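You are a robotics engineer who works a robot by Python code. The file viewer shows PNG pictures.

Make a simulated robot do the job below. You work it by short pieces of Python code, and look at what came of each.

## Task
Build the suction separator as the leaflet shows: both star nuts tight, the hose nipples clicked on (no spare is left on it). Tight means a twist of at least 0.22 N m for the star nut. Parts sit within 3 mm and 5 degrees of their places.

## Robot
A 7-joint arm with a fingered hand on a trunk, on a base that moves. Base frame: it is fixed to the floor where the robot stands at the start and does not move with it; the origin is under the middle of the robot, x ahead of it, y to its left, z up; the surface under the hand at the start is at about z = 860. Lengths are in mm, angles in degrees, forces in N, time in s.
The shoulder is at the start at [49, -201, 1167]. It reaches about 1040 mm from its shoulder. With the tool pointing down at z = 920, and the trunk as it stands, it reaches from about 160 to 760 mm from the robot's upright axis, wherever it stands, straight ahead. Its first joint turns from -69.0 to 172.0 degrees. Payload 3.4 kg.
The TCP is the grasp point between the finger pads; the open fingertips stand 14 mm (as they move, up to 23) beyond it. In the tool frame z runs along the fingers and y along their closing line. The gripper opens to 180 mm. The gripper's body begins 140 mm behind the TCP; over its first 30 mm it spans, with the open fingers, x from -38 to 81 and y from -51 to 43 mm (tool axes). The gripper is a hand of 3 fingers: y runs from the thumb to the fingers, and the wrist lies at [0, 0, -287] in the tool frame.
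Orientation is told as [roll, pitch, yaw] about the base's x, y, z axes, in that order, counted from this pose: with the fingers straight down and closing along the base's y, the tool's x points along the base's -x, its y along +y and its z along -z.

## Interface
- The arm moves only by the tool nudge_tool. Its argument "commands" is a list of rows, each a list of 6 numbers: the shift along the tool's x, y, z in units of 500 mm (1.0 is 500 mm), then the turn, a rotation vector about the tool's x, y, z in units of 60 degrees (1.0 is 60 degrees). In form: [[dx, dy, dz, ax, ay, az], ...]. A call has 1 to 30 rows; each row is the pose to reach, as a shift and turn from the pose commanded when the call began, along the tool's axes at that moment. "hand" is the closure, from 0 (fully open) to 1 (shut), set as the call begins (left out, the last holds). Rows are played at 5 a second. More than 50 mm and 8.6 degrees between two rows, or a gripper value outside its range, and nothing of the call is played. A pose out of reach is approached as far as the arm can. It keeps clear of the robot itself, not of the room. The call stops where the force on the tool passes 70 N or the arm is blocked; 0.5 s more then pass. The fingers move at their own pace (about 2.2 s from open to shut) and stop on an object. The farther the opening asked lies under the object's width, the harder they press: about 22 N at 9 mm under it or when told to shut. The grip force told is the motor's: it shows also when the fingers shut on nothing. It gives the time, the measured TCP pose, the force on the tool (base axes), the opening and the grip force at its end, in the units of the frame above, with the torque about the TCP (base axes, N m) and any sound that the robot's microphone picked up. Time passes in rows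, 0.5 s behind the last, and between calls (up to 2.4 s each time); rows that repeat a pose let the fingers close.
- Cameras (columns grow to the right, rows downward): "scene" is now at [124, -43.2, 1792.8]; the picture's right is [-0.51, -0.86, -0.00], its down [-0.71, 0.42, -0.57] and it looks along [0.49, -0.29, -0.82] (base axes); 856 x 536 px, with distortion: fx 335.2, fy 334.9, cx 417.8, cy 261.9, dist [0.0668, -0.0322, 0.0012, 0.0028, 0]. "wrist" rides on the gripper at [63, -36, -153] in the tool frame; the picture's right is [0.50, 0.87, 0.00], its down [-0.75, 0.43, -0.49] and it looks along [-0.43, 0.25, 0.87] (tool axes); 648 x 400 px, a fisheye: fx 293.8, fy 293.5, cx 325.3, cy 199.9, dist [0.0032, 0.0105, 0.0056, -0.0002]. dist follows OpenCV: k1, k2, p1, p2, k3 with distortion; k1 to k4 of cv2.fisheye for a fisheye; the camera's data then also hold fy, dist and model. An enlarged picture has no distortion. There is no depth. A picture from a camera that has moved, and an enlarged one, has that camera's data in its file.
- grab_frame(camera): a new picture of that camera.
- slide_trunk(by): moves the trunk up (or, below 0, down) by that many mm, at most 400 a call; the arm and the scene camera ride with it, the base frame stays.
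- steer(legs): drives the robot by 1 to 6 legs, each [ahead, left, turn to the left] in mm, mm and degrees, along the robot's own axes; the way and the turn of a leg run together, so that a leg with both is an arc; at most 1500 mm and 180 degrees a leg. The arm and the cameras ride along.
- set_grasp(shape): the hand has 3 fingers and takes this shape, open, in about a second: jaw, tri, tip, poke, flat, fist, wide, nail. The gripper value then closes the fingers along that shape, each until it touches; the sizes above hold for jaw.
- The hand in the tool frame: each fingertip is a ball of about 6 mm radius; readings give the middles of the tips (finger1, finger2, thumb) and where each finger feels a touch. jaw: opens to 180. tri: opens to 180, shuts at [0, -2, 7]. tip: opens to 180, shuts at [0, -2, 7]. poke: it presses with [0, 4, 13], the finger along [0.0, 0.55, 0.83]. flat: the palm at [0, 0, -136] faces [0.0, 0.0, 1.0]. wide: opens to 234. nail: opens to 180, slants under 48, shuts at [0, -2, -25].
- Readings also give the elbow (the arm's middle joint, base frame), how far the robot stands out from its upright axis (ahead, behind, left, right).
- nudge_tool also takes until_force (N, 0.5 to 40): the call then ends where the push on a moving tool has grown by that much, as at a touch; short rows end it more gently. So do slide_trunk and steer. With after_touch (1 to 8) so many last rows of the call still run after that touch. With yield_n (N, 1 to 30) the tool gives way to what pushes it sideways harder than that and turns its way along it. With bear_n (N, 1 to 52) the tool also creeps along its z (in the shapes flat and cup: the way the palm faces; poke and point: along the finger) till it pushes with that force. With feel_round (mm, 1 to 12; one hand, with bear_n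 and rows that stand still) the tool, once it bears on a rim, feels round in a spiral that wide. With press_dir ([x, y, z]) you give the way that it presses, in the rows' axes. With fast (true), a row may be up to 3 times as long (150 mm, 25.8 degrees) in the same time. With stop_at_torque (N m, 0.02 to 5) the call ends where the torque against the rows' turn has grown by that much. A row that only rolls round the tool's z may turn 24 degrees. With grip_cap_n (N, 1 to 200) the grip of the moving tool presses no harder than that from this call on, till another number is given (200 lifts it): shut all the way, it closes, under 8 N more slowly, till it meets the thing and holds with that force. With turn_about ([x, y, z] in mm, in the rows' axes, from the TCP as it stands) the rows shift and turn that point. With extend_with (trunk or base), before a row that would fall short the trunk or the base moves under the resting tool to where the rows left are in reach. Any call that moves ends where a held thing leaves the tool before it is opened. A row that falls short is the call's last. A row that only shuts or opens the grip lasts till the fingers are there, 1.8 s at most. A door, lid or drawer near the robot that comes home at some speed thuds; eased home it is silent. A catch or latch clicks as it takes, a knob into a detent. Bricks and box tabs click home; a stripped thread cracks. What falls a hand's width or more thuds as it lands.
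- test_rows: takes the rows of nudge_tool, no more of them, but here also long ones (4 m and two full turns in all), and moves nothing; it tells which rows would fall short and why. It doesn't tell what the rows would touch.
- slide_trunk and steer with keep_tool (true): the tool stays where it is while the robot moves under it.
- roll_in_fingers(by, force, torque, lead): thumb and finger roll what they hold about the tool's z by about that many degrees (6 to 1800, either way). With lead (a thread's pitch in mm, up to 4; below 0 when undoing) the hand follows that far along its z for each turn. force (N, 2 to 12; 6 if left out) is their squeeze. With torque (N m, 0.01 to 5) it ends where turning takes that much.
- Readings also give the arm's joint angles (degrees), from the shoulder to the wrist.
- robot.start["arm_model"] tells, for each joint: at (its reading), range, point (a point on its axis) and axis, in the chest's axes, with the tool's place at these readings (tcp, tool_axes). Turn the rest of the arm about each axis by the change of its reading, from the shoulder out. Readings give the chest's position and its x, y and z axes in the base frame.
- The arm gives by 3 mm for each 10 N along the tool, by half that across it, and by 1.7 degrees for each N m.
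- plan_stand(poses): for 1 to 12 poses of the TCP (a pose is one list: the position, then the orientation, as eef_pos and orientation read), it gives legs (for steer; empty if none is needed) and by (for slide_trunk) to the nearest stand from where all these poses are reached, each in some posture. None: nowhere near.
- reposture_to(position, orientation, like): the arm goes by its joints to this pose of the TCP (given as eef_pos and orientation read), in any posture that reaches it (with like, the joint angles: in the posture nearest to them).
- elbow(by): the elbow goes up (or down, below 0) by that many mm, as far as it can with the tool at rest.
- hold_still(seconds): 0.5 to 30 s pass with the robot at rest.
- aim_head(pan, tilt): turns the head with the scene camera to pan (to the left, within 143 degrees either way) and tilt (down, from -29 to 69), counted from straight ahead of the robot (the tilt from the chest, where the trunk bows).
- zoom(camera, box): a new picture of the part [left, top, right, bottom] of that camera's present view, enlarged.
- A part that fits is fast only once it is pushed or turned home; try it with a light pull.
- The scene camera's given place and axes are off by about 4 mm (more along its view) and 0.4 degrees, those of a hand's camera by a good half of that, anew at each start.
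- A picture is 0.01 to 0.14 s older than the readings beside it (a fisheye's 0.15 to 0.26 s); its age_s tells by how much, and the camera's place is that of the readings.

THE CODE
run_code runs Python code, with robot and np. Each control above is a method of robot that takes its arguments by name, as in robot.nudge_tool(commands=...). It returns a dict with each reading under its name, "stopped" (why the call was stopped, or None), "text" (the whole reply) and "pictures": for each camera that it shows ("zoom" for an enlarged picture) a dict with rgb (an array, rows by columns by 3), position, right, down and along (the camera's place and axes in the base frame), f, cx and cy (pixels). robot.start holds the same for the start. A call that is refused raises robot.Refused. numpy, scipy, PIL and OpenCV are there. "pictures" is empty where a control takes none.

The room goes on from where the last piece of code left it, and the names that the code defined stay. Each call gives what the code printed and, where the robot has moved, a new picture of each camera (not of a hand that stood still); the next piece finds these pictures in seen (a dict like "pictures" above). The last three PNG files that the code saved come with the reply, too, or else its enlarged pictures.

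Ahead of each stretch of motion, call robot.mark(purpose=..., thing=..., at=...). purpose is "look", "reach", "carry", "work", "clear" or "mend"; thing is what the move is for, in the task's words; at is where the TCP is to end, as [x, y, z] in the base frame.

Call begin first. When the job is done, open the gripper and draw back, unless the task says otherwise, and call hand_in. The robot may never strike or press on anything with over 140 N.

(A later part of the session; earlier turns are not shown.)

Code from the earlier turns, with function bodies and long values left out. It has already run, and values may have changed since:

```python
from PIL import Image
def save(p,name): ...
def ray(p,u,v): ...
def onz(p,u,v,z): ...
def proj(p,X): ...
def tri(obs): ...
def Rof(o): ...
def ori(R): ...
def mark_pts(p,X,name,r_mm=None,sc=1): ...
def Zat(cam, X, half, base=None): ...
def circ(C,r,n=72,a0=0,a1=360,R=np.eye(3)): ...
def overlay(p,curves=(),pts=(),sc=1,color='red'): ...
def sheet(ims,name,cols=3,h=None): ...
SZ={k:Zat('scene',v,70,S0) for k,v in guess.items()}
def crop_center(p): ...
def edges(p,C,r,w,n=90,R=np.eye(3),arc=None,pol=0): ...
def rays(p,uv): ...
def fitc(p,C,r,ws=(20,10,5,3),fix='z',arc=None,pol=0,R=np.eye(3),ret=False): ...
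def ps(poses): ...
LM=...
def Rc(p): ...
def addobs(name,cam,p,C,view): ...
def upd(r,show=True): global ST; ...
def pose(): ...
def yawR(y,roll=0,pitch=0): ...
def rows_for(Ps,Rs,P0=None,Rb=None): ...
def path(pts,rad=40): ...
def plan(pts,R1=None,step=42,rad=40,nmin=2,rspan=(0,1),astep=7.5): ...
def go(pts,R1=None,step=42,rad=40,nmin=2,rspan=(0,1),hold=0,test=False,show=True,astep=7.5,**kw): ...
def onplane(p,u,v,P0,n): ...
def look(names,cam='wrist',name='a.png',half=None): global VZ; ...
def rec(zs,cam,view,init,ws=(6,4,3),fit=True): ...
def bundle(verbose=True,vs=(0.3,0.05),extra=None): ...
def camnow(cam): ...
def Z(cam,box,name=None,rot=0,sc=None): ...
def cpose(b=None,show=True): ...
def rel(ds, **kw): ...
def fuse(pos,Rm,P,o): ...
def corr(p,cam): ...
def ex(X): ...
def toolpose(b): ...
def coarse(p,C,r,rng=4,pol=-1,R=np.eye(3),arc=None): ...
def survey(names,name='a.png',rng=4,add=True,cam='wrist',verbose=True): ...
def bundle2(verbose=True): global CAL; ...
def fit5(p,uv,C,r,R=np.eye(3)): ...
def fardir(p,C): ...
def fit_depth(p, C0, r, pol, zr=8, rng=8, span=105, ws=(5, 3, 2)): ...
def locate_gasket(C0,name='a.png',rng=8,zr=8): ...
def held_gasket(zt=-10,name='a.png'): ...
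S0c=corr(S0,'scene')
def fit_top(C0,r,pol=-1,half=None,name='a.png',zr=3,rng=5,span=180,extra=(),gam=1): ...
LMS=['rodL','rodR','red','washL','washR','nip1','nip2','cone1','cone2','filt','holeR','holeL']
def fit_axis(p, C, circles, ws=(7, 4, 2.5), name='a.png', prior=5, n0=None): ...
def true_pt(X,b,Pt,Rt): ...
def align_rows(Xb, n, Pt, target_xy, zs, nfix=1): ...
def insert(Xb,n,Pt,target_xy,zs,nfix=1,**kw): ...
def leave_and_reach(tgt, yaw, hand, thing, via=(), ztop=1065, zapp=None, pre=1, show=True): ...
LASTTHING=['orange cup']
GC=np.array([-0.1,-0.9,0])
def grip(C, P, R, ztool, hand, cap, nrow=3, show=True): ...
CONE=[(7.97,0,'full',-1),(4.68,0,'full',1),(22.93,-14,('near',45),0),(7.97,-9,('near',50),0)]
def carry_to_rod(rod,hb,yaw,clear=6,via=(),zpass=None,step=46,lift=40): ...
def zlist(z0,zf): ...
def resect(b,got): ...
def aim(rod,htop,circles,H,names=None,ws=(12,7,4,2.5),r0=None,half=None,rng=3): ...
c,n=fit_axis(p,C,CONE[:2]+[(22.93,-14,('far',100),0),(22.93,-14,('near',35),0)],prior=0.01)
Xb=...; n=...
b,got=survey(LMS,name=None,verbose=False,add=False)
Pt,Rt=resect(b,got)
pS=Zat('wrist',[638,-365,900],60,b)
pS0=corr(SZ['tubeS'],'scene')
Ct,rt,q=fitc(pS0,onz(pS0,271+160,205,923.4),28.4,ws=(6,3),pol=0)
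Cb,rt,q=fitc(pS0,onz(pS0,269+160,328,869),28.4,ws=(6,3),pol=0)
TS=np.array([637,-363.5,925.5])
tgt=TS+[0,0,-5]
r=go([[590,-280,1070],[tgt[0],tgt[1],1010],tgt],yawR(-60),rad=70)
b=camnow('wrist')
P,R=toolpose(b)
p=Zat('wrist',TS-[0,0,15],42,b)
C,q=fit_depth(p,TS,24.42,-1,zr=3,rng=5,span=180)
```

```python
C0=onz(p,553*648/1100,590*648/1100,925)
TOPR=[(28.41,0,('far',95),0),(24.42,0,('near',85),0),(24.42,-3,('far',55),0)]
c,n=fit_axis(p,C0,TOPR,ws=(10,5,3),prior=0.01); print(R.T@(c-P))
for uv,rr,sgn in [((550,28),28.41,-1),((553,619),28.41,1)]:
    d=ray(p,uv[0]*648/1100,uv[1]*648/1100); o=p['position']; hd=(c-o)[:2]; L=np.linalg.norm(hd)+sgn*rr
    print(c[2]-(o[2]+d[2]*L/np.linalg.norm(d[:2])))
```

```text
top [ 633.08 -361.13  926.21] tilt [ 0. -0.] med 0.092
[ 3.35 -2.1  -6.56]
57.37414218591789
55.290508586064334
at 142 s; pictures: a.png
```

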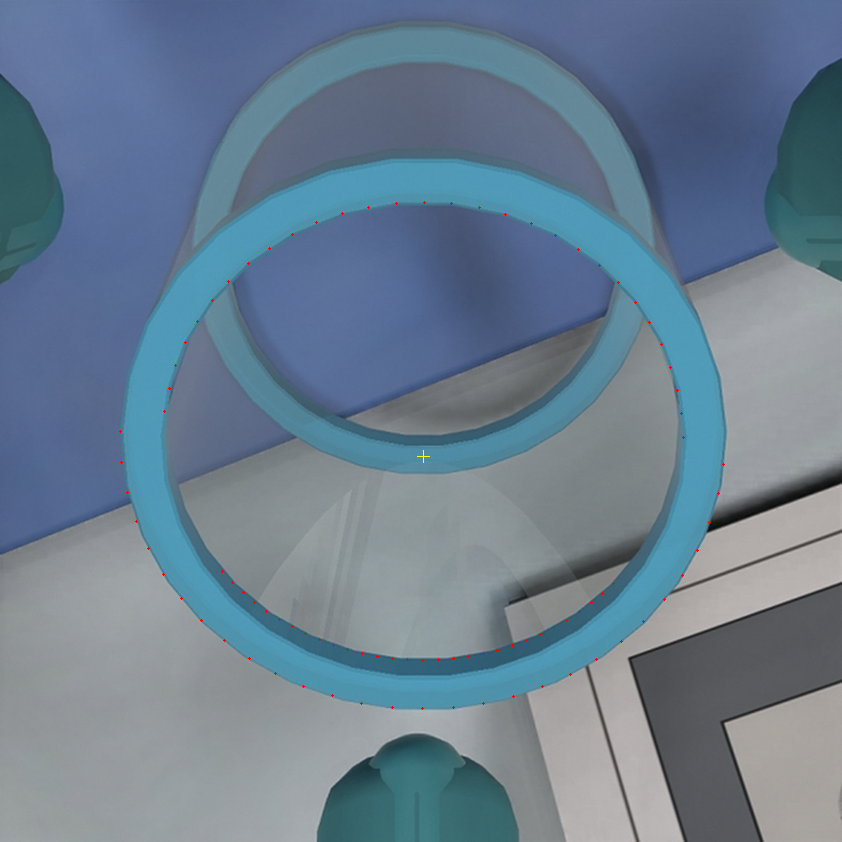

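```python
e=(c-P)-R@(GC+[0,0,-6.3])
rel([e],hand=0.63,show=False)
r=rel([[0,0,0]]*2,hand=0.76,grip_cap_n=8)
if r['grip_force']>4:
    robot.mark(purpose='carry',thing='short clear tube',at=[481.4,-91,1048])
    ht=GC+[0,0,-6.3]
    r=carry_to_rod('rodL',ht+[0,0,58],-60,clear=-42,via=[(590,-300,1106)],zpass=1108,lift=90)
    b,got=survey(LMS,name='c.png',verbose=False,add=False); Pt,Rt=resect(b,got)
    P,R=toolpose(b); p=Zat('wrist',P+R@(ht+[0,0,18]),42,b)
    TUBES=TOPR+[(28.41,-55,('far',50),0),(24.42,-55,('near',50),0)]
    c,n=fit_axis(p,P+R@ht,TOPR,ws=(14,8,4),prior=0.5); c,n=fit_axis(p,c,TUBES,ws=(8,5,3))
    print(R.T@(c-P),true_pt(c,b,Pt,Rt)-LM['rodL'][0],true_pt(c-58*n,b,Pt,Rt)-LM['rodL'][0])
```

```text
t: 143.8
eef_pos: [635.3, -359.9, 920.0]
orientation: [0.0, 0.2, -59.8]
contact_force: [0.6, 0.1, 0.9]
mean force: [0.28, -0.25, 0.08]
torque: [0.03, -0.01, 0.0]
finger_gap: 52.2
grip_force: 8.4
fingertips: [[27.1, 16.9, 7.1], [-29.3, 18.1, 7.2], [0.0, -30.0, 6.1]]
touch: [[23.7, 13.5, 7.4], [-26.2, 15.9, 7.3], [-1.0, -25.7, 7.0]]
joint angles: [101.0, 57.4, -90.1, 117.9, 94.6, -92.6, 30.3]
joints allow a turn about the tool's z of: [140.0, -200.0]
robot x, y, heading: [90.9, -108.1, -0.3]
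chest position: [122.1, -113.5, 1170.6]
t: 146.9
eef_pos: [481.0, -91.5, 1047.4]
orientation: [0.0, -0.1, -60.3]
contact_force: [0.0, -1.0, -0.2]
torque: [0.02, -0.02, -0.01]
finger_gap: 52.6
grip_force: 7.7
fingertips: [[27.5, 16.5, 7.0], [-29.1, 16.6, 6.2], [0.2, -30.9, 7.0]]
touch: [[24.8, 14.1, 7.7], [-26.1, 14.8, 7.3], [-1.2, -26.8, 6.9]]
joint angles: [122.6, 26.8, -85.2, 127.8, 119.2, -88.8, 71.8]
joints allow a turn about the tool's z of: [140.0, -250.0]
robot x, y, heading: [90.9, -108.2, -0.3]
chest position: [123.3, -110.3, 1166.9]
true TCP [ 483.08  -91.94 1048.21] shift [ 1.66 -0.71  0.71] +- [0.16 0.17 0.15] rot [ 0.01 -0.07 -0.01] cost 2.0 n 7
top [ 481.9   -91.46 1055.57] tilt [-0.72  0.65] med 0.096
top [ 482.    -91.52 1055.29] tilt [-0.81  0.81] med 0.072
[-0.56  0.36 -7.78] [ 2.24 -1.11 18.01] [  1.49  -1.93 -39.98]
at 147 s; pictures: scene, wrist, c.png, a.png
```

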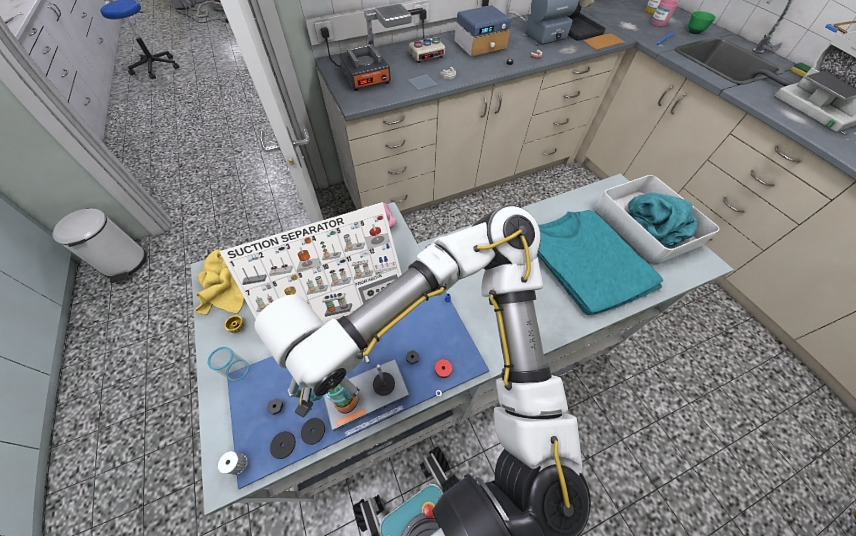

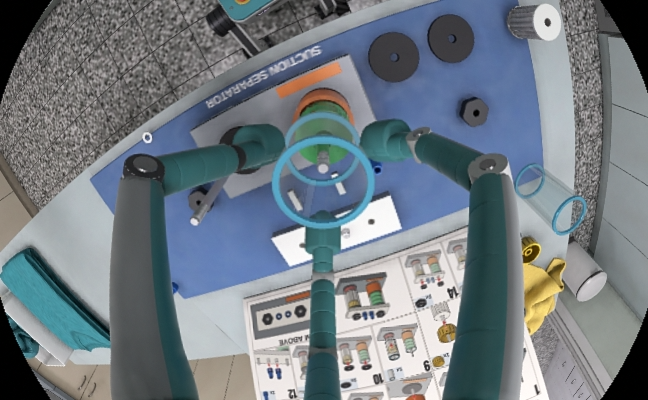

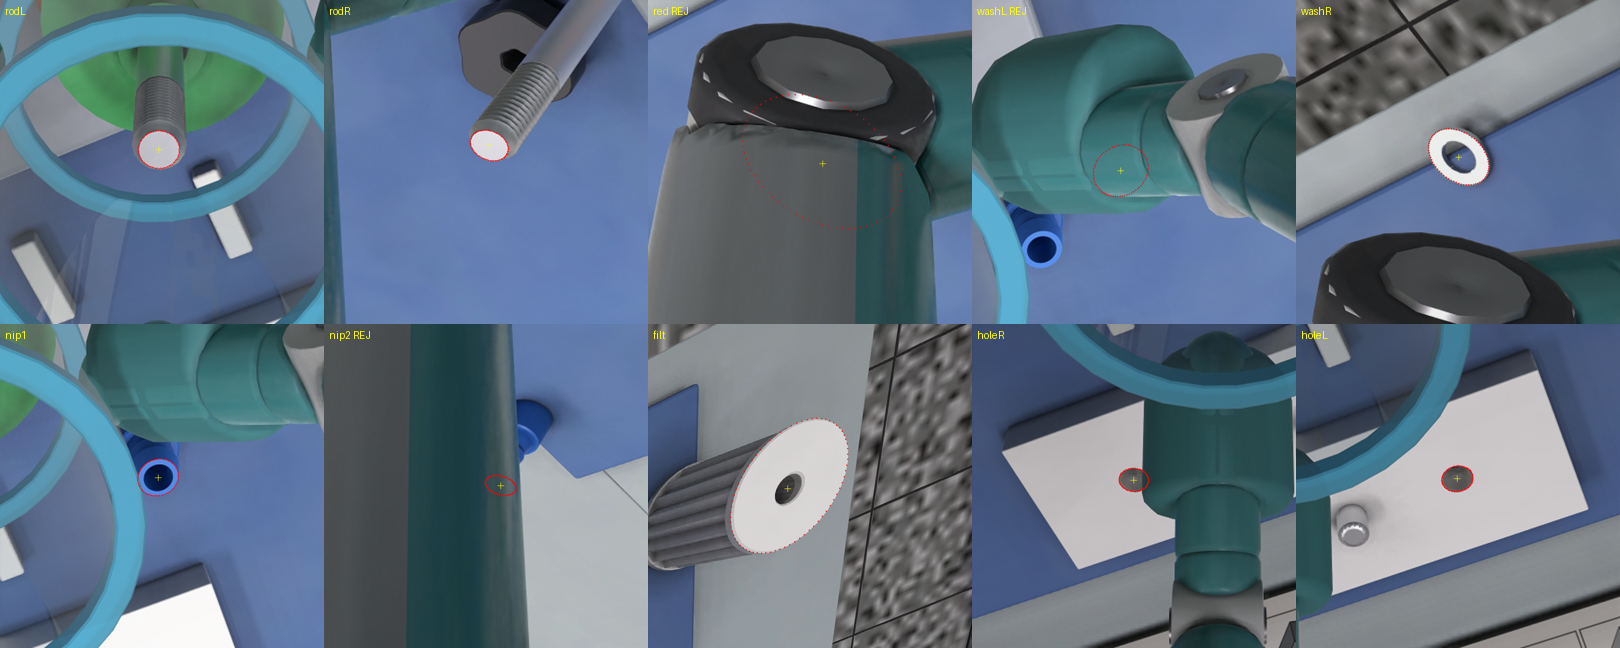

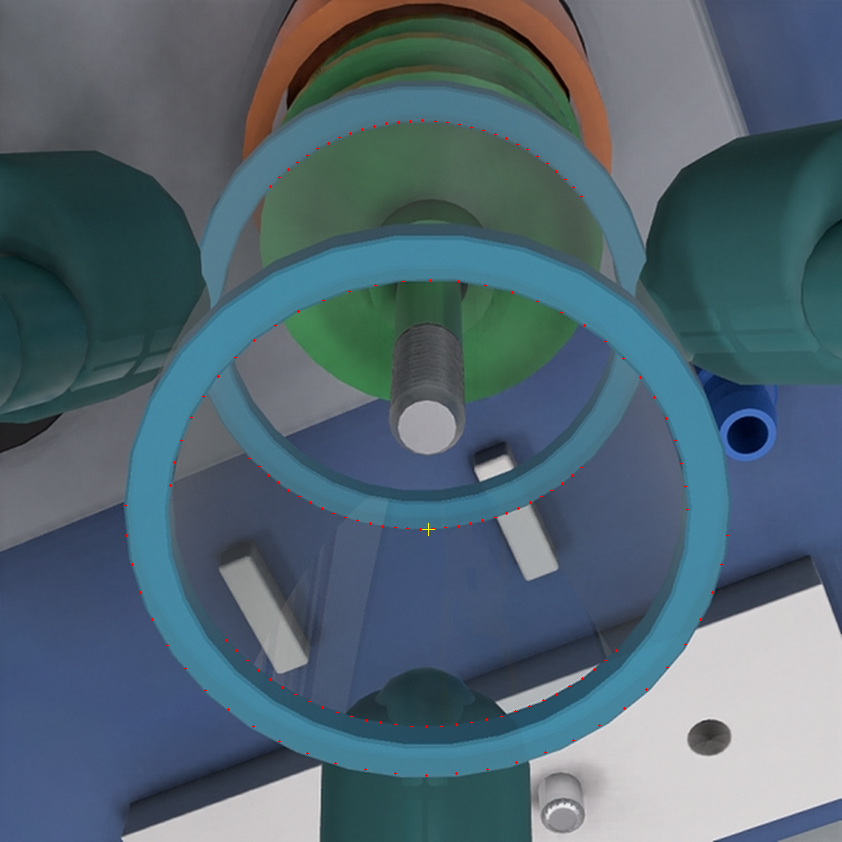

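```python
Xb=true_pt(c-58*n,b,Pt,Rt); n=Rt@R.T@n
robot.mark(purpose='carry',thing='short clear tube',at=[481.4,-91,988])
r=insert(Xb,n,Pt,LM['rodL'][0],[995,990,985,981,978,974,968,962,956,950,945,941.5,939,937.5,936.5],until_force=4)
b,got=survey(LMS,name=None,verbose=False,add=False); Pt,Rt=resect(b,got)
P,R=toolpose(b); p=Zat('wrist',P+R@(ht+[0,0,18]),42,b)
c,n=fit_axis(p,P+R@[-0.5,0.3,-7.8],TOPR,ws=(8,4),prior=0.5); c,n=fit_axis(p,c,TUBES,ws=(8,5,3))
print(R.T@(c-P),true_pt(c,b,Pt,Rt)-LM['rodL'][0],true_pt(c-58*n,b,Pt,Rt)-LM['rodL'][0])
```

```text
t: 150.7
eef_pos: [479.5, -90.6, 988.8]
orientation: [1.1, -0.1, -60.3]
contact_force: [1.1, 0.4, 0.7]
torque: [-0.09, 0.04, 0.04]
finger_gap: 49.6
grip_force: 8.1
fingertips: [[23.2, 14.1, 6.3], [-26.3, 17.6, 5.7], [0.8, -27.7, 6.1]]
touch: [[22.0, 13.9, 6.5], [-24.8, 17.6, 6.3], [0.2, -26.8, 6.2]]
joint angles: [118.0, 27.2, -90.3, 133.0, 110.4, -83.7, 74.9]
joints allow a turn about the tool's z of: [140.0, -250.0]
robot x, y, heading: [90.9, -108.1, -0.3]
chest position: [121.7, -110.5, 1168.1]
stopped in row 15: the force on the tool changed by as much as was asked; the commanded pose now lies on the row's line, as far along as the tool got
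true TCP [480.49 -90.6  990.71] shift [ 0.74 -0.11  1.51] +- [0.19 0.15 0.19] rot [ 0.12 -0.18 -0.06] cost 2.6 n 7
top [480.29 -92.31 995.56] tilt [0.09 0.62] med 0.096
top [480.49 -92.51 994.95] tilt [0.04 0.07] med 0.071
[-2.12 -0.25 -5.76] [ -0.2   -1.51 -41.52] [ -0.1   -1.35 -99.52]
at 153 s; pictures: scene, wrist, a.png
```

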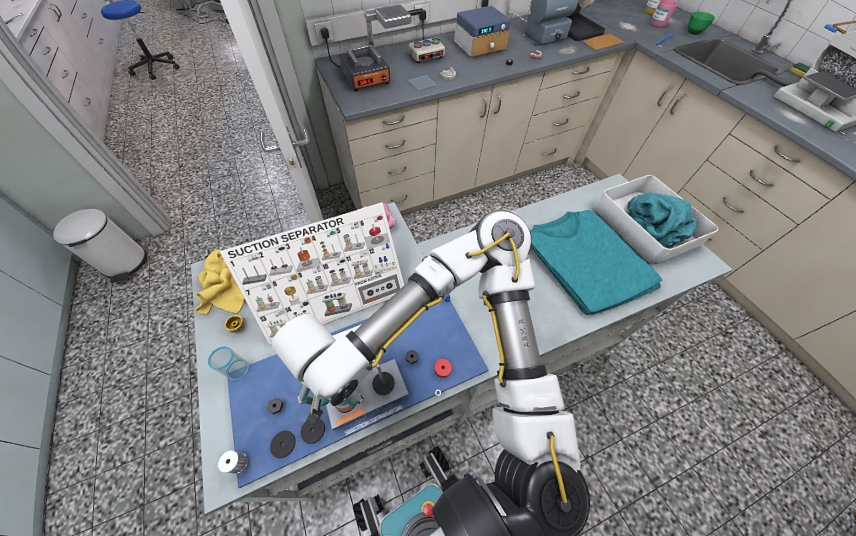

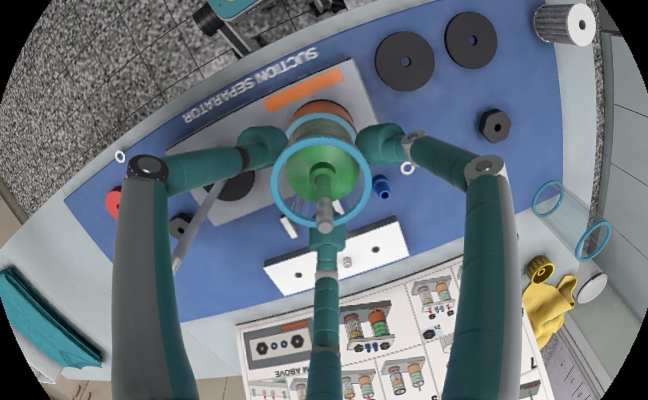

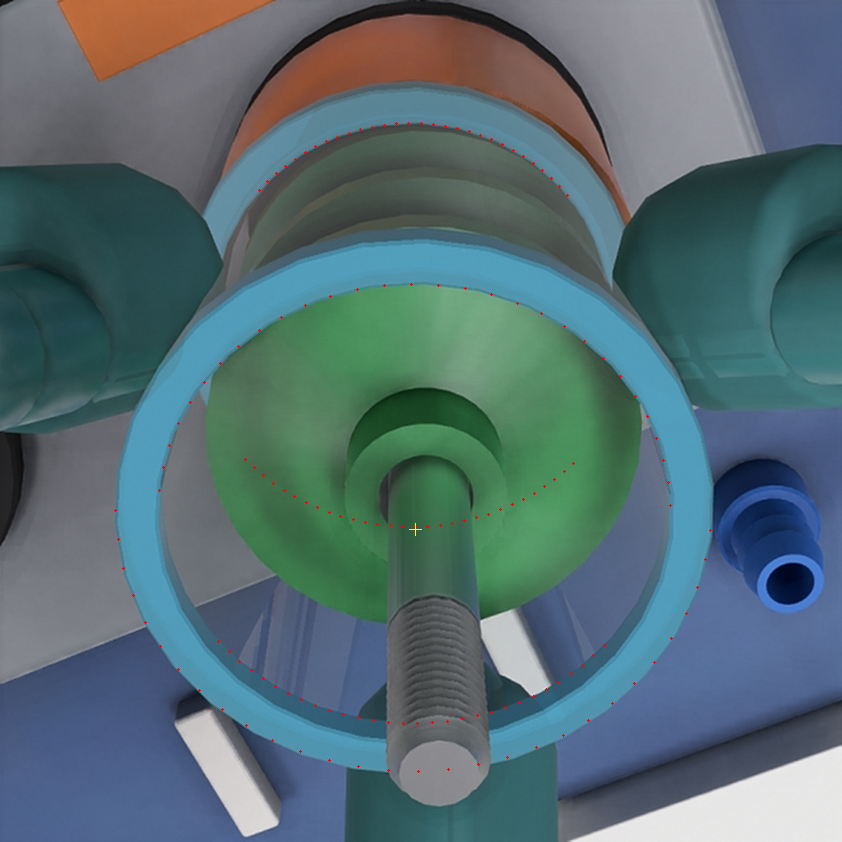

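```python
robot.mark(purpose='clear',thing='short clear tube',at=[480,-90,1066])
r=rel([[0,0.4,0],[0,0.4,0],[0,0.4,4],[0,0.4,30],[0,0.4,60],[0,0.4,76]],hand=0.6)
def check_tube(rod,ztop,H,name='a.png'):
    b,got=survey(LMS,name=None,verbose=False,add=False); Pt,Rt=resect(b,got)
    P,R=toolpose(b); C0=np.r_[LM[rod][0][:2],ztop]-(Pt-P); p=Zat('wrist',C0-[0,0,15],42,b)
    c,n=fit_axis(p,C0,TOPR,ws=(14,8,4,3),prior=0.1,name=name)
    print('top-rod',true_pt(c,b,Pt,Rt)-LM[rod][0],true_pt(c,b,Pt,Rt)[2]); return true_pt(c,b,Pt,Rt)
ct=check_tube('rodL',996,58)
```

```text
t: 155.8
eef_pos: [478.0, -90.6, 1065.0]
orientation: [1.1, 0.1, -60.3]
contact_force: [0.6, 0.4, -0.5]
torque: [0.02, 0.02, -0.01]
finger_gap: 71.7
grip_force: 0.0
fingertips: [[36.0, 21.3, 7.1], [-35.8, 22.1, 7.0], [0.1, -42.0, 8.0]]
joint angles: [123.3, 27.2, -83.2, 127.7, 120.3, -89.6, 72.2]
joints allow a turn about the tool's z of: [140.0, -250.0]
robot x, y, heading: [91.0, -108.1, -0.3]
chest position: [122.0, -110.7, 1168.1]
true TCP [ 480.07  -90.83 1061.9 ] shift [ 1.68 -0.35 -3.09] +- [0.16 0.18 0.16] rot [ 0.15 -0.15 -0.07] cost 4.2 n 7
top [484.27 -94.06 984.08] tilt [ -0.01 -17.96] med 0.127
top-rod [  4.74  -3.09 -56.99] 980.9926904402712
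at 156 s; pictures: scene, wrist, a.png
```

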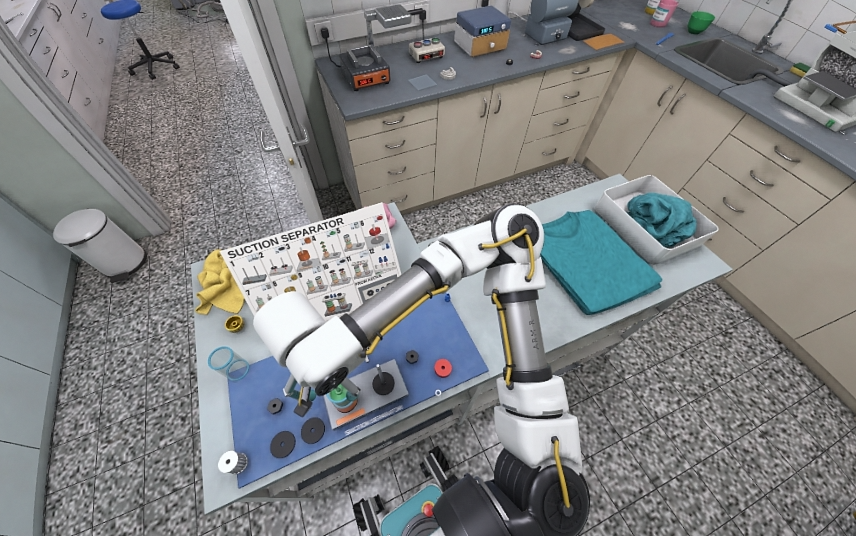

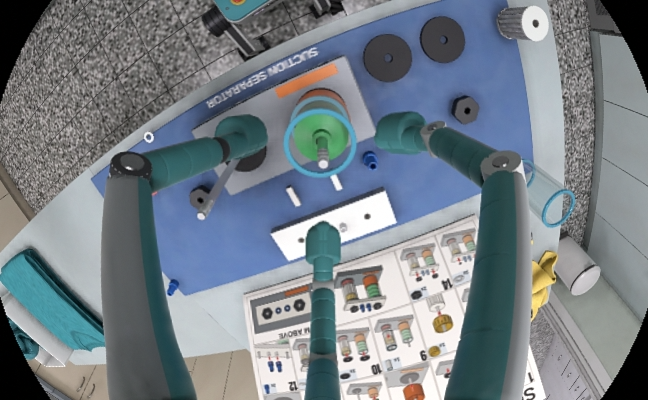

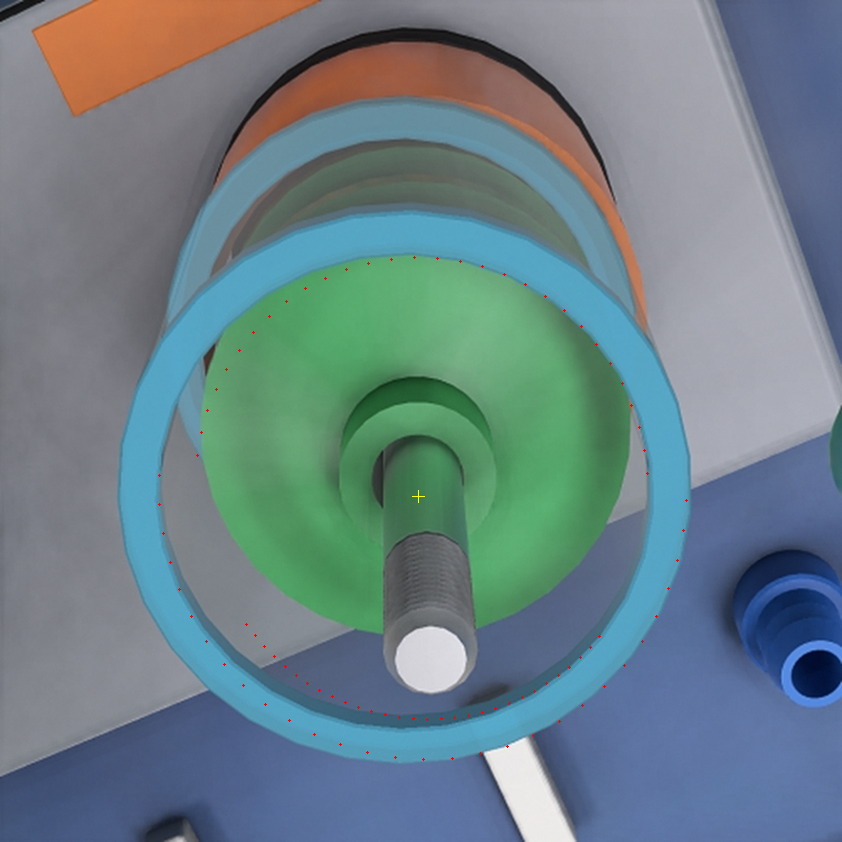

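```python
def check_tube(rod,ztop,name='a.png',uv=None):
    b,got=survey(LMS,name=None,verbose=False,add=False); Pt,Rt=resect(b,got)
    P,R=toolpose(b); C0=np.r_[LM[rod][0][:2],ztop]-(Pt-P); p=Zat('wrist',C0-[0,0,15],42,b)
    # blue ring mask -> first guess
    a=p['rgb'].astype(int); m=((a[...,2]-a[...,0])>75)&((a[...,1]-a[...,0])>55)
    best=None
    for dx in np.arange(-4,4.1,.5):
        for dy in np.arange(-4,4.1,.5):
            uv=np.round(proj(p,np.r_[circ(C0+[dx,dy,0],25.2,36),circ(C0+[dx,dy,0],27.8,36)])).astype(int).clip(0,647)
            s=m[uv[:,1],uv[:,0]].sum()
            if best is None or s>best[0]: best=(s,C0+[dx,dy,0])
    c,n=fit_axis(p,best[1],TOPR,ws=(5,4,3),prior=0.005,name=name)
    ct=true_pt(c,b,Pt,Rt); o=true_pt(p['position'],b,Pt,Rt); c2=o+(ct-o)*(ztop-o[2])/(ct[2]-o[2])
    print('top-rod',(ct-LM[rod][0])[:2],'z',round(ct[2],1),' at z=%g:'%ztop,(c2-LM[rod][0])[:2]); return ct
ct=check_tube('rodL',996)
ps_=Zat('scene',[481,-91,960],55); save(ps_,'b.png')
```

```text
true TCP [ 480.07  -90.83 1061.9 ] shift [ 1.68 -0.35 -3.09] +- [0.16 0.18 0.16] rot [ 0.15 -0.15 -0.07] cost 4.2 n 7
top [479.42 -93.03 999.88] tilt [-0.  0.] med 0.070
top-rod [-0.15 -2.09] z 996.8  at z=996: [ 0.09 -2.23]
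at 156 s; pictures: a.png, b.png
```

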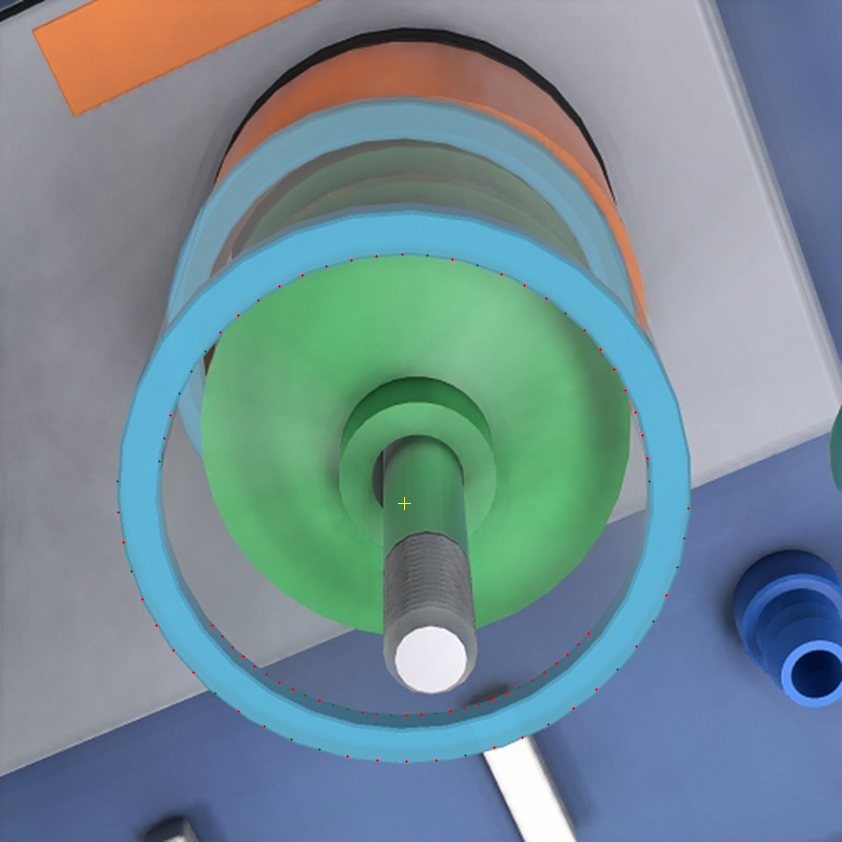

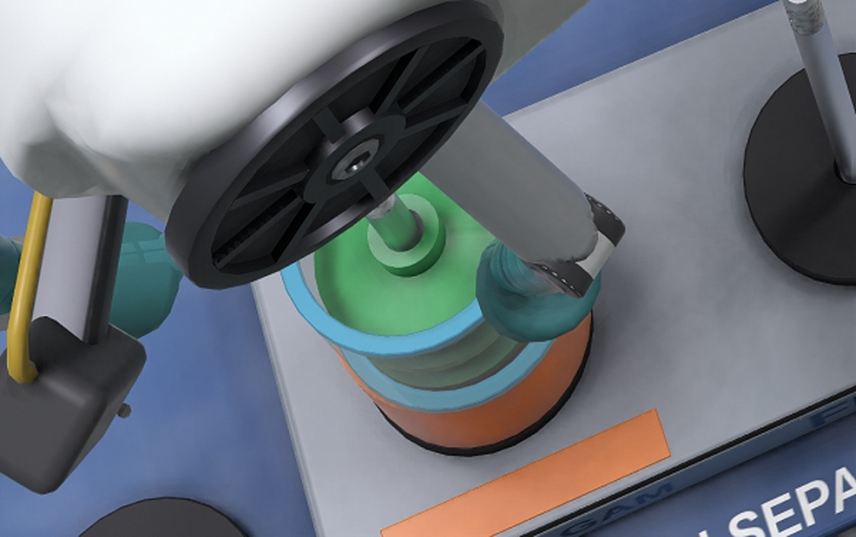

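```python
def go_true(target,R1,Pt,**kw):
    P,R=pose(); return go([np.array(t,float)+(P-Pt) for t in (target if np.ndim(target)>1 else [target])],R1,**kw)
Pt=np.array([480.07,-90.83,1061.9]); R1=yawR(-60)
tg=np.r_[LM['rodL'][0][:2],985]-R1@GC
robot.mark(purpose='mend',thing='short clear tube',at=list(tg))
r=go_true([np.r_[tg[:2],1040],tg],R1,Pt,step=30,hand=0.635,show=False)
b,got=survey(LMS,name=None,verbose=False,add=False); Pt,Rt=resect(b,got)
e=tg-Pt; print(e)
r=rel([[e[0],e[1],0]]*3,hand=0.69,grip_cap_n=2)
ct=check_tube('rodL',996)
```

```text
true TCP [482.9  -90.35 987.9 ] shift [ 0.9  -0.44  1.63] +- [0.19 0.21 0.27] rot [ 0.02 -0.1  -0.01] cost 1.2 n 6
[-0.75 -0.23 -2.9 ]
t: 158.3
eef_pos: [480.8, -89.3, 987.1]
orientation: [-0.3, 0.0, -60.0]
contact_force: [-0.4, 0.2, 0.0]
mean force: [-0.2, 0.1, 0.16]
torque: [-0.05, 0.04, -0.06]
finger_gap: 54.1
grip_force: 0.8
fingertips: [[27.5, 16.3, 7.5], [-28.4, 17.3, 7.2], [0.3, -33.8, 7.2]]
touch: [[23.0, 13.2, 6.4], [-25.5, 14.0, 6.7], [-0.9, -29.1, 6.8]]
joint angles: [117.1, 26.6, -90.0, 131.9, 110.9, -84.8, 74.1]
joints allow a turn about the tool's z of: [140.0, -250.0]
robot x, y, heading: [90.9, -108.1, -0.3]
chest position: [122.2, -110.7, 1168.0]
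true TCP [481.88 -90.32 986.67] shift [ 1.11 -1.1  -0.45] +- [0.18 0.15 0.18] rot [ 0.1  -0.18  0.02] cost 2.5 n 7
top [479.47 -91.14 997.14] tilt [-0. -0.] med 0.084
top-rod [-0.86 -1.14] z 996.7  at z=996: [-0.56 -1.33]
at 158 s; pictures: scene, wrist, a.png
```

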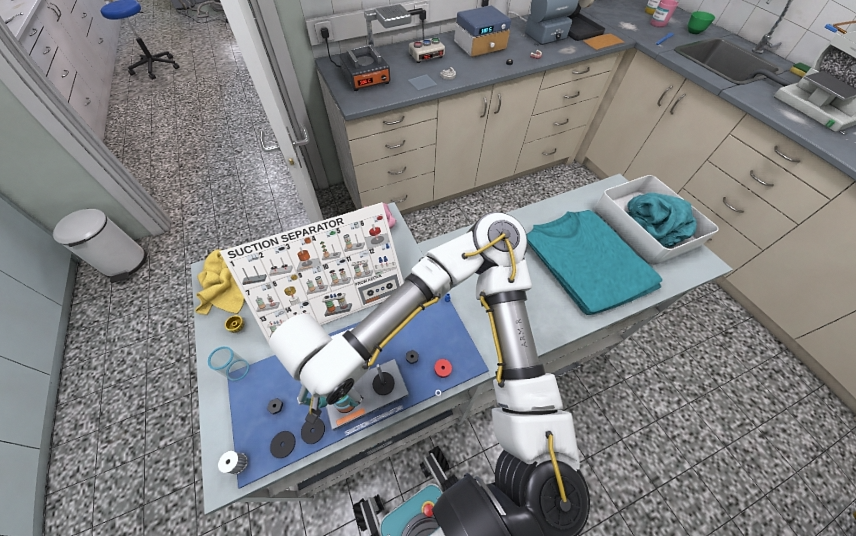

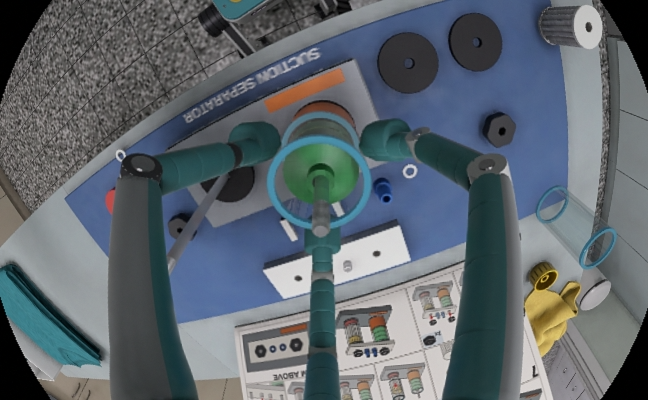

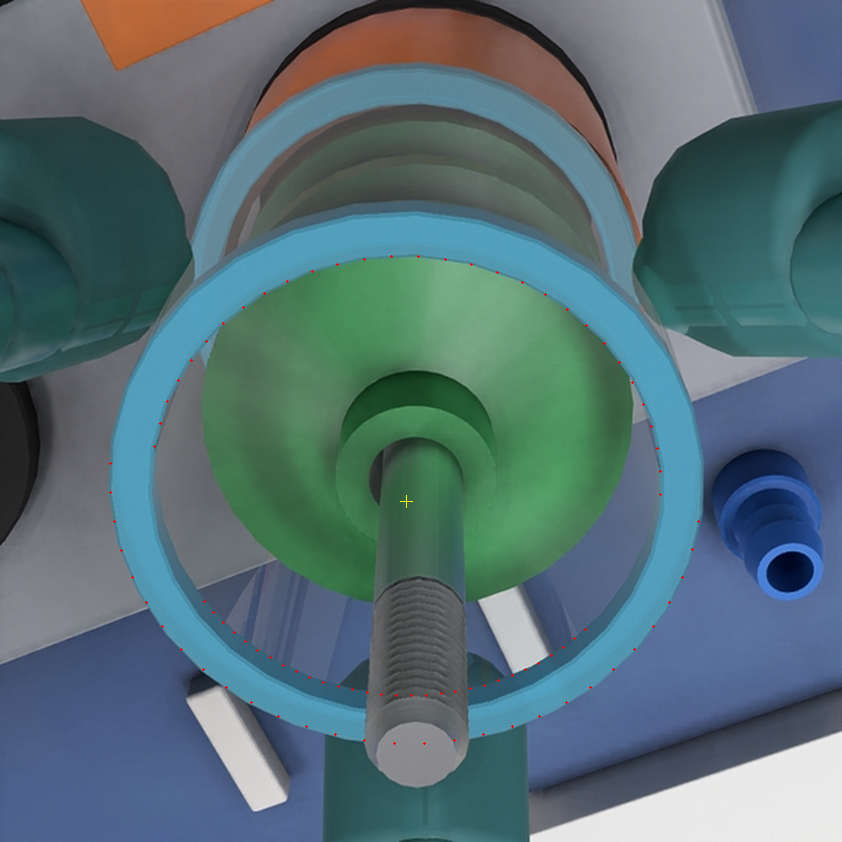

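```python
r=rel([[0.6,1.35,0]]*2,show=False)
LASTTHING[0]='short clear tube'
tgt=LM['red'][0]+[0,0,2.5]
leave_and_reach(tgt,-45,0.63,'red disc',ztop=1066,pre=2)
ct=check_tube('rodL',996,name='b.png')
LMS.remove('red')
go([[450,-260,1075],[tgt[0],tgt[1],990],tgt],yawR(-45),rad=60,test=True)
```

```text
true TCP [ 482.96  -88.98 1064.09] shift [ 0.57 -0.83 -4.67] +- [0.17 0.18 0.16] rot [ 0.15 -0.2   0.  ] cost 5.9 n 7
top [ 480.41  -91.07 1001.55] tilt [0. 0.] med 0.072
top-rod [-0.21 -0.6 ] z 996.9  at z=996: [ 0.04 -0.75]
12 would fall short: row 7, 8, 9, 10, 11, 12 (row 7: joint 4 at its end (1 is at the shoulder); short by 30.0 mm and 1.0 degrees; another posture of the arm reaches the last pose; with extend_with the robot looks for a place from which the rows are in reach)
fingertips at the last pose, as now bent (base frame): [[418.0, -311.0, 875.0], [466.0, -358.0, 875.0], [401.0, -376.0, 875.0]]
at 161 s; pictures: scene, wrist, b.png
```

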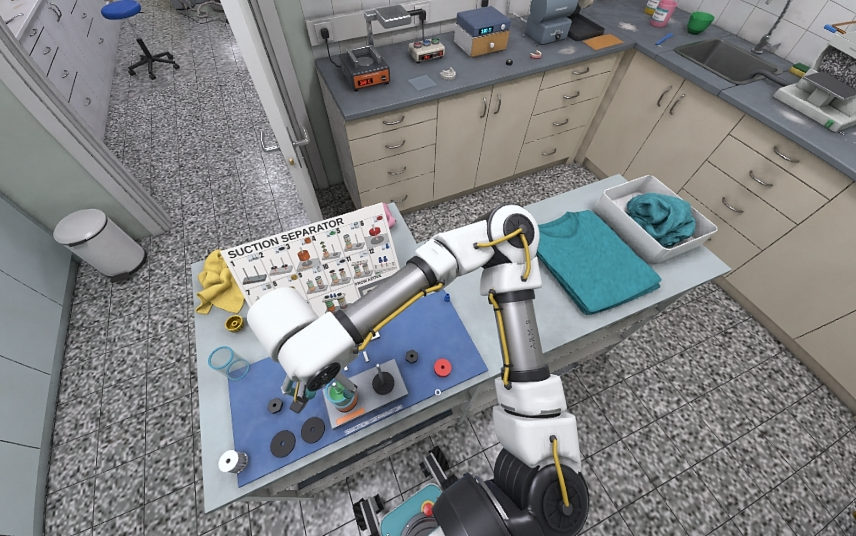

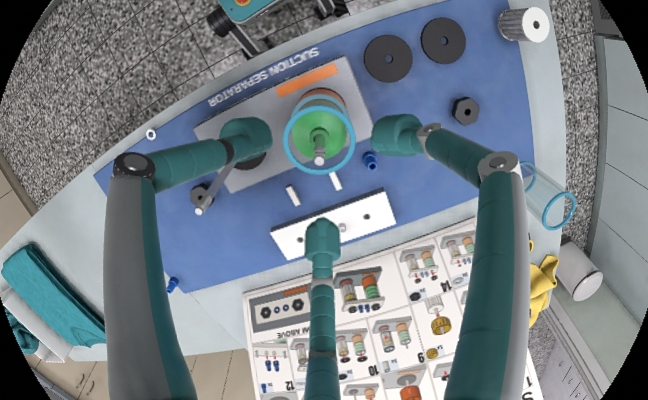

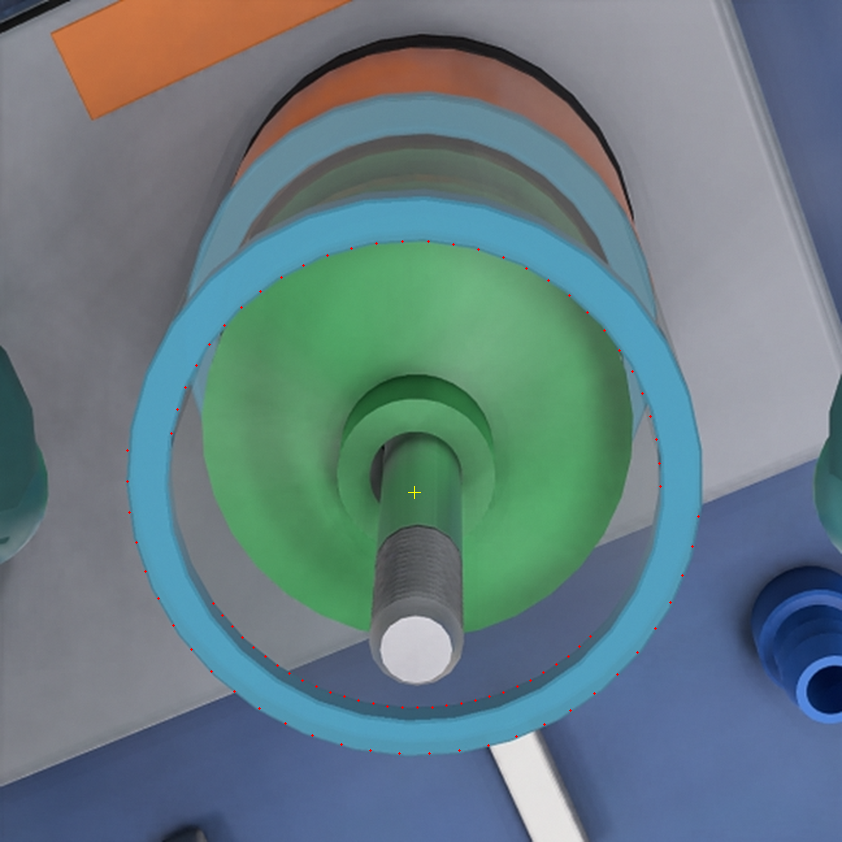

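```python
bs=camnow('scene')
for uv in [(83,370),(80,430),(75,500),(150,232),(120,275),(5,190)]: print(uv,onz(bs,*uv,0))
for uv in [(80,300),(75,400),(68,500)]: print(uv,onz(S0c,*uv,0))
p=Z('scene',[0,180,260,536],'a.png')
print(robot.plan_stand(poses=[[429,-348,884,0,0,-45],[490,177,915,0,0,-30],[850,103,878,0,0,-30],[712,129,960,0,0,-30],[469,-190,1145,0,0,0],[469,-190,912,0,0,0]])['text'])
```

```text
(83, 370) [1592.79 1078.17    0.  ]
(80, 430) [1274.8  1099.87    0.  ]
(75, 500) [ 972.09 1132.4     0.  ]
(150, 232) [2433.39  666.69    0.  ]
(120, 275) [2149.62  866.45    0.  ]
(5, 190) [3453.94 1571.06    0.  ]
(80, 300) [1983.39 1191.55    0.  ]
(75, 400) [1352.13 1225.54    0.  ]
(68, 500) [ 897.05 1267.47   -0.  ]
legs: [[75.0, 225.0, 0.0]]
by: -200.0
at 161 s; pictures: scene, wrist, a.png
```

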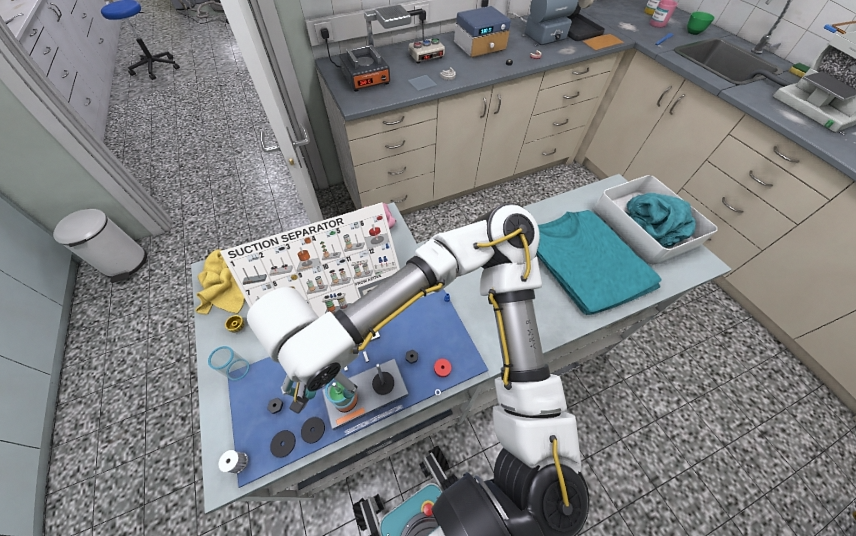

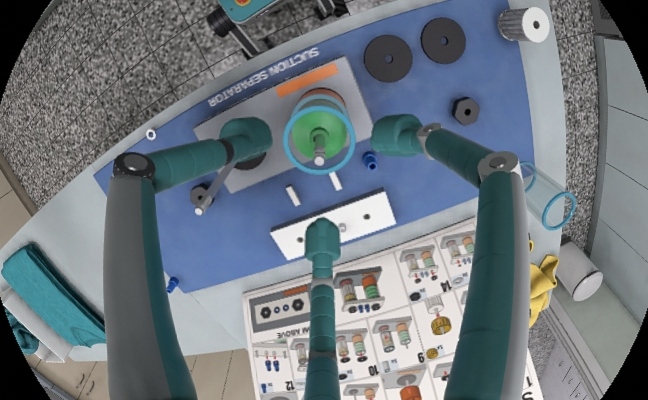

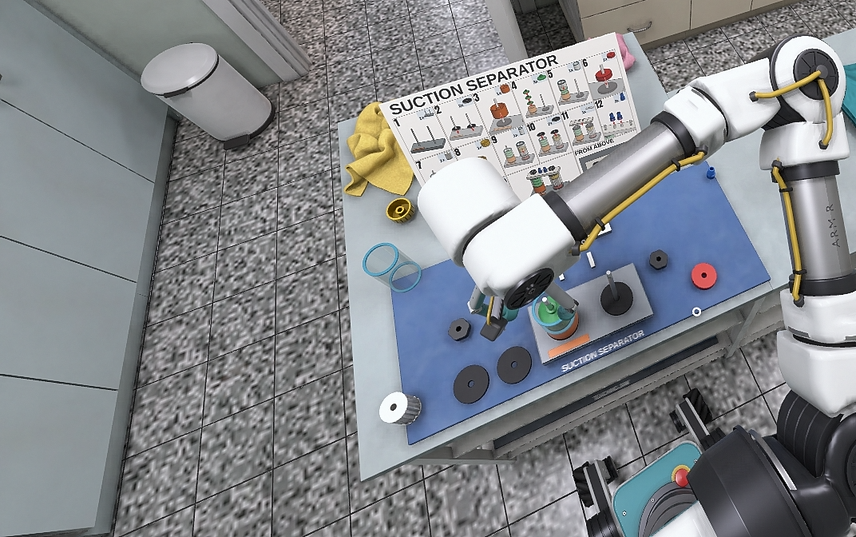

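```python
tgt=LM['red'][0]+[0,0,2.5]
robot.mark(purpose='reach',thing='red disc',at=list(tgt))
r=upd(robot.steer(legs=[[8,363,0]],keep_tool=True))
go([[450,-260,1075],[tgt[0],tgt[1],990],tgt],yawR(-45),rad=60,test=True)
```

```text
t: 169.5
eef_pos: [481.3, -91.4, 1069.0]
orientation: [-0.2, 0.0, -60.0]
contact_force: [0.0, -0.1, 0.2]
torque: [0.03, -0.02, -0.01]
finger_gap: 66.0
grip_force: 0.1
fingertips: [[33.9, 19.4, 6.2], [-33.9, 19.3, 7.1], [-0.4, -39.1, 7.0]]
joint angles: [121.2, 79.1, -80.2, 133.8, 119.1, -111.4, 30.4]
robot x, y, heading: [101.0, 253.5, -0.1]
chest position: [128.6, 245.7, 1169.0]
12 would fall short: row 4, 5, 6, 7, 8, 9, 10, 11, 12 (row 4: joint 1, 6 at its end (1 is at the shoulder); short by 26.0 mm and 1.0 degrees; another posture of the arm reaches the last pose; with extend_with the robot looks for a place from which the rows are in reach)
fingertips at the last pose, as now bent (base frame): [[419.0, -311.0, 877.0], [467.0, -358.0, 878.0], [402.0, -376.0, 877.0]]
at 169 s; pictures: scene, wrist
```

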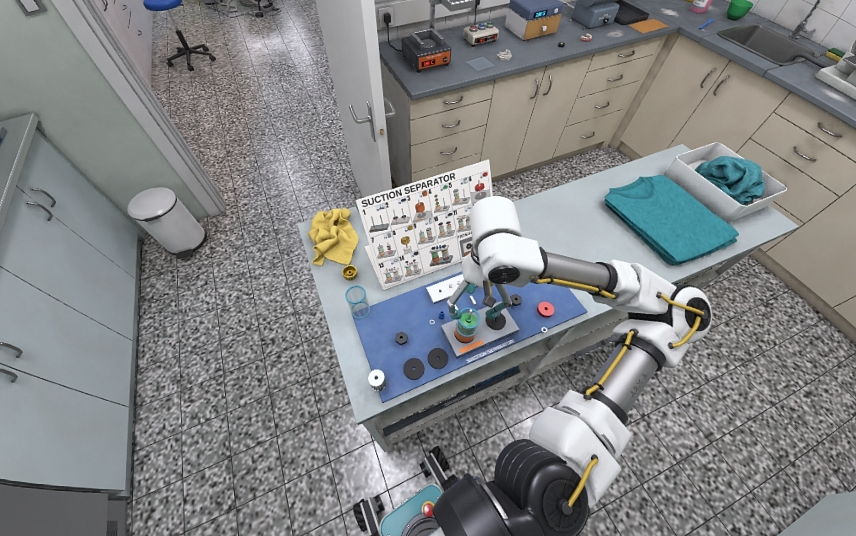

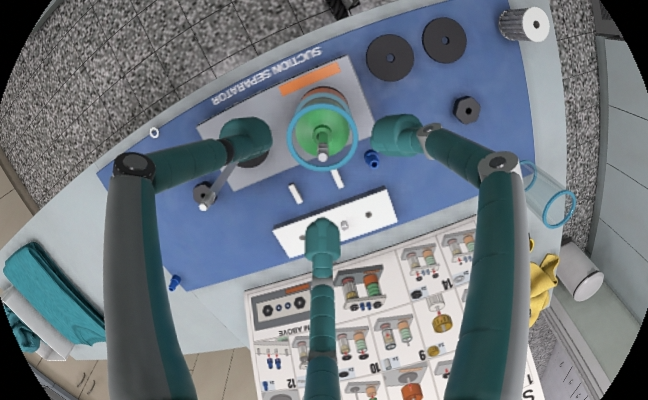

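```python
r=upd(robot.slide_trunk(by=120,keep_tool=True)); print(r['chest axes'],r['trunk travel left (down, up)'])
go([[450,-260,1075],[tgt[0],tgt[1],990],tgt],yawR(-45),rad=60,test=True)
go([[469,-190,1145]],yawR(0),test=True)
go([[600,100,1100],[850,103,1000],[850,103,880]],yawR(-30),test=True)
go([[490,177,1070],[490,177,915]],yawR(-30),test=True)
```

```text
t: 172.0
eef_pos: [481.4, -91.8, 1068.5]
orientation: [-0.2, 0.0, -60.0]
contact_force: [0.3, 0.7, -1.0]
torque: [0.02, -0.01, 0.01]
finger_gap: 66.0
grip_force: 0.0
fingertips: [[33.9, 19.4, 6.2], [-33.9, 19.3, 7.1], [-0.4, -39.1, 7.0]]
joint angles: [104.0, 81.8, -90.5, 138.2, 100.5, -97.4, 26.9]
robot x, y, heading: [101.0, 253.4, -0.1]
chest position: [106.4, 245.3, 1291.2]
[[0.9998, -0.0017, -0.0178], [0.0018, 1.0, 0.0056], [0.0177, -0.0056, 0.9998]] [-395.0, 147.0]
12 every row is in reach
fingertips at the last pose, as now bent (base frame): [[418.0, -310.0, 878.0], [467.0, -357.0, 878.0], [402.0, -375.0, 878.0]]
11 every row is in reach
fingertips at the last pose, as now bent (base frame): [[435.0, -170.0, 1139.0], [503.0, -169.0, 1139.0], [469.0, -228.0, 1139.0]]
17 every row is in reach
fingertips at the last pose, as now bent (base frame): [[830.0, 137.0, 874.0], [890.0, 104.0, 874.0], [831.0, 70.0, 874.0]]
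13 every row is in reach
fingertips at the last pose, as now bent (base frame): [[470.0, 211.0, 908.0], [530.0, 178.0, 908.0], [471.0, 143.0, 908.0]]
at 172 s; pictures: scene, wrist
```

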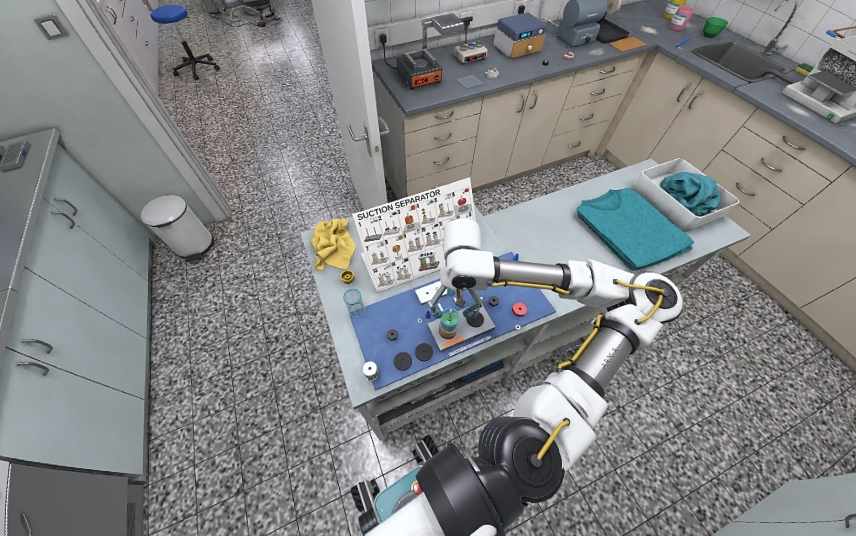

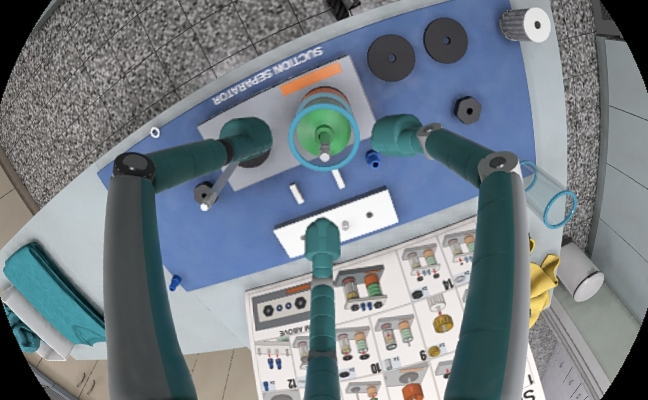

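```python
tgt=LM['red'][0]+[0,0,3]
r=go([[450,-260,1075],[tgt[0],tgt[1],990],tgt],yawR(-45),rad=60,hold=1)
b=camnow('wrist'); P,R=toolpose(b); p=Zat('wrist',LM['red'][0]-[0,0,5],32,b)
C,sc=coarse(p,LM['red'][0],22.9,rng=4,pol=0)
RED=[(22.93,-0.6,('far',100),0),(22.35,0,('near',70),-1),(5.28,0,'full',1),(22.93,-13.4,('near',40),0)]
c,n=fit_axis(p,C,RED,ws=(10,6,3),prior=0.01); print(R.T@(c-P))
```

```text
t: 175.4
eef_pos: [427.8, -347.5, 885.7]
orientation: [0.0, 0.1, -45.0]
contact_force: [0.0, -1.2, 0.3]
torque: [-0.01, -0.06, -0.02]
finger_gap: 65.7
grip_force: 0.1
fingertips: [[33.9, 19.4, 6.2], [-33.9, 19.3, 7.1], [-0.4, -39.1, 7.0]]
joint angles: [85.0, 101.7, -102.2, 115.5, 82.8, -73.2, -30.3]
joints allow a turn about the tool's z of: [200.0, -140.0]
robot x, y, heading: [101.0, 253.4, -0.1]
chest position: [103.6, 243.6, 1286.0]
top [ 426.53 -346.41  883.13] tilt [-0.  0.] med 0.037
[ 2.02 -0.42  2.62]
at 175 s; pictures: scene, wrist, a.png
```

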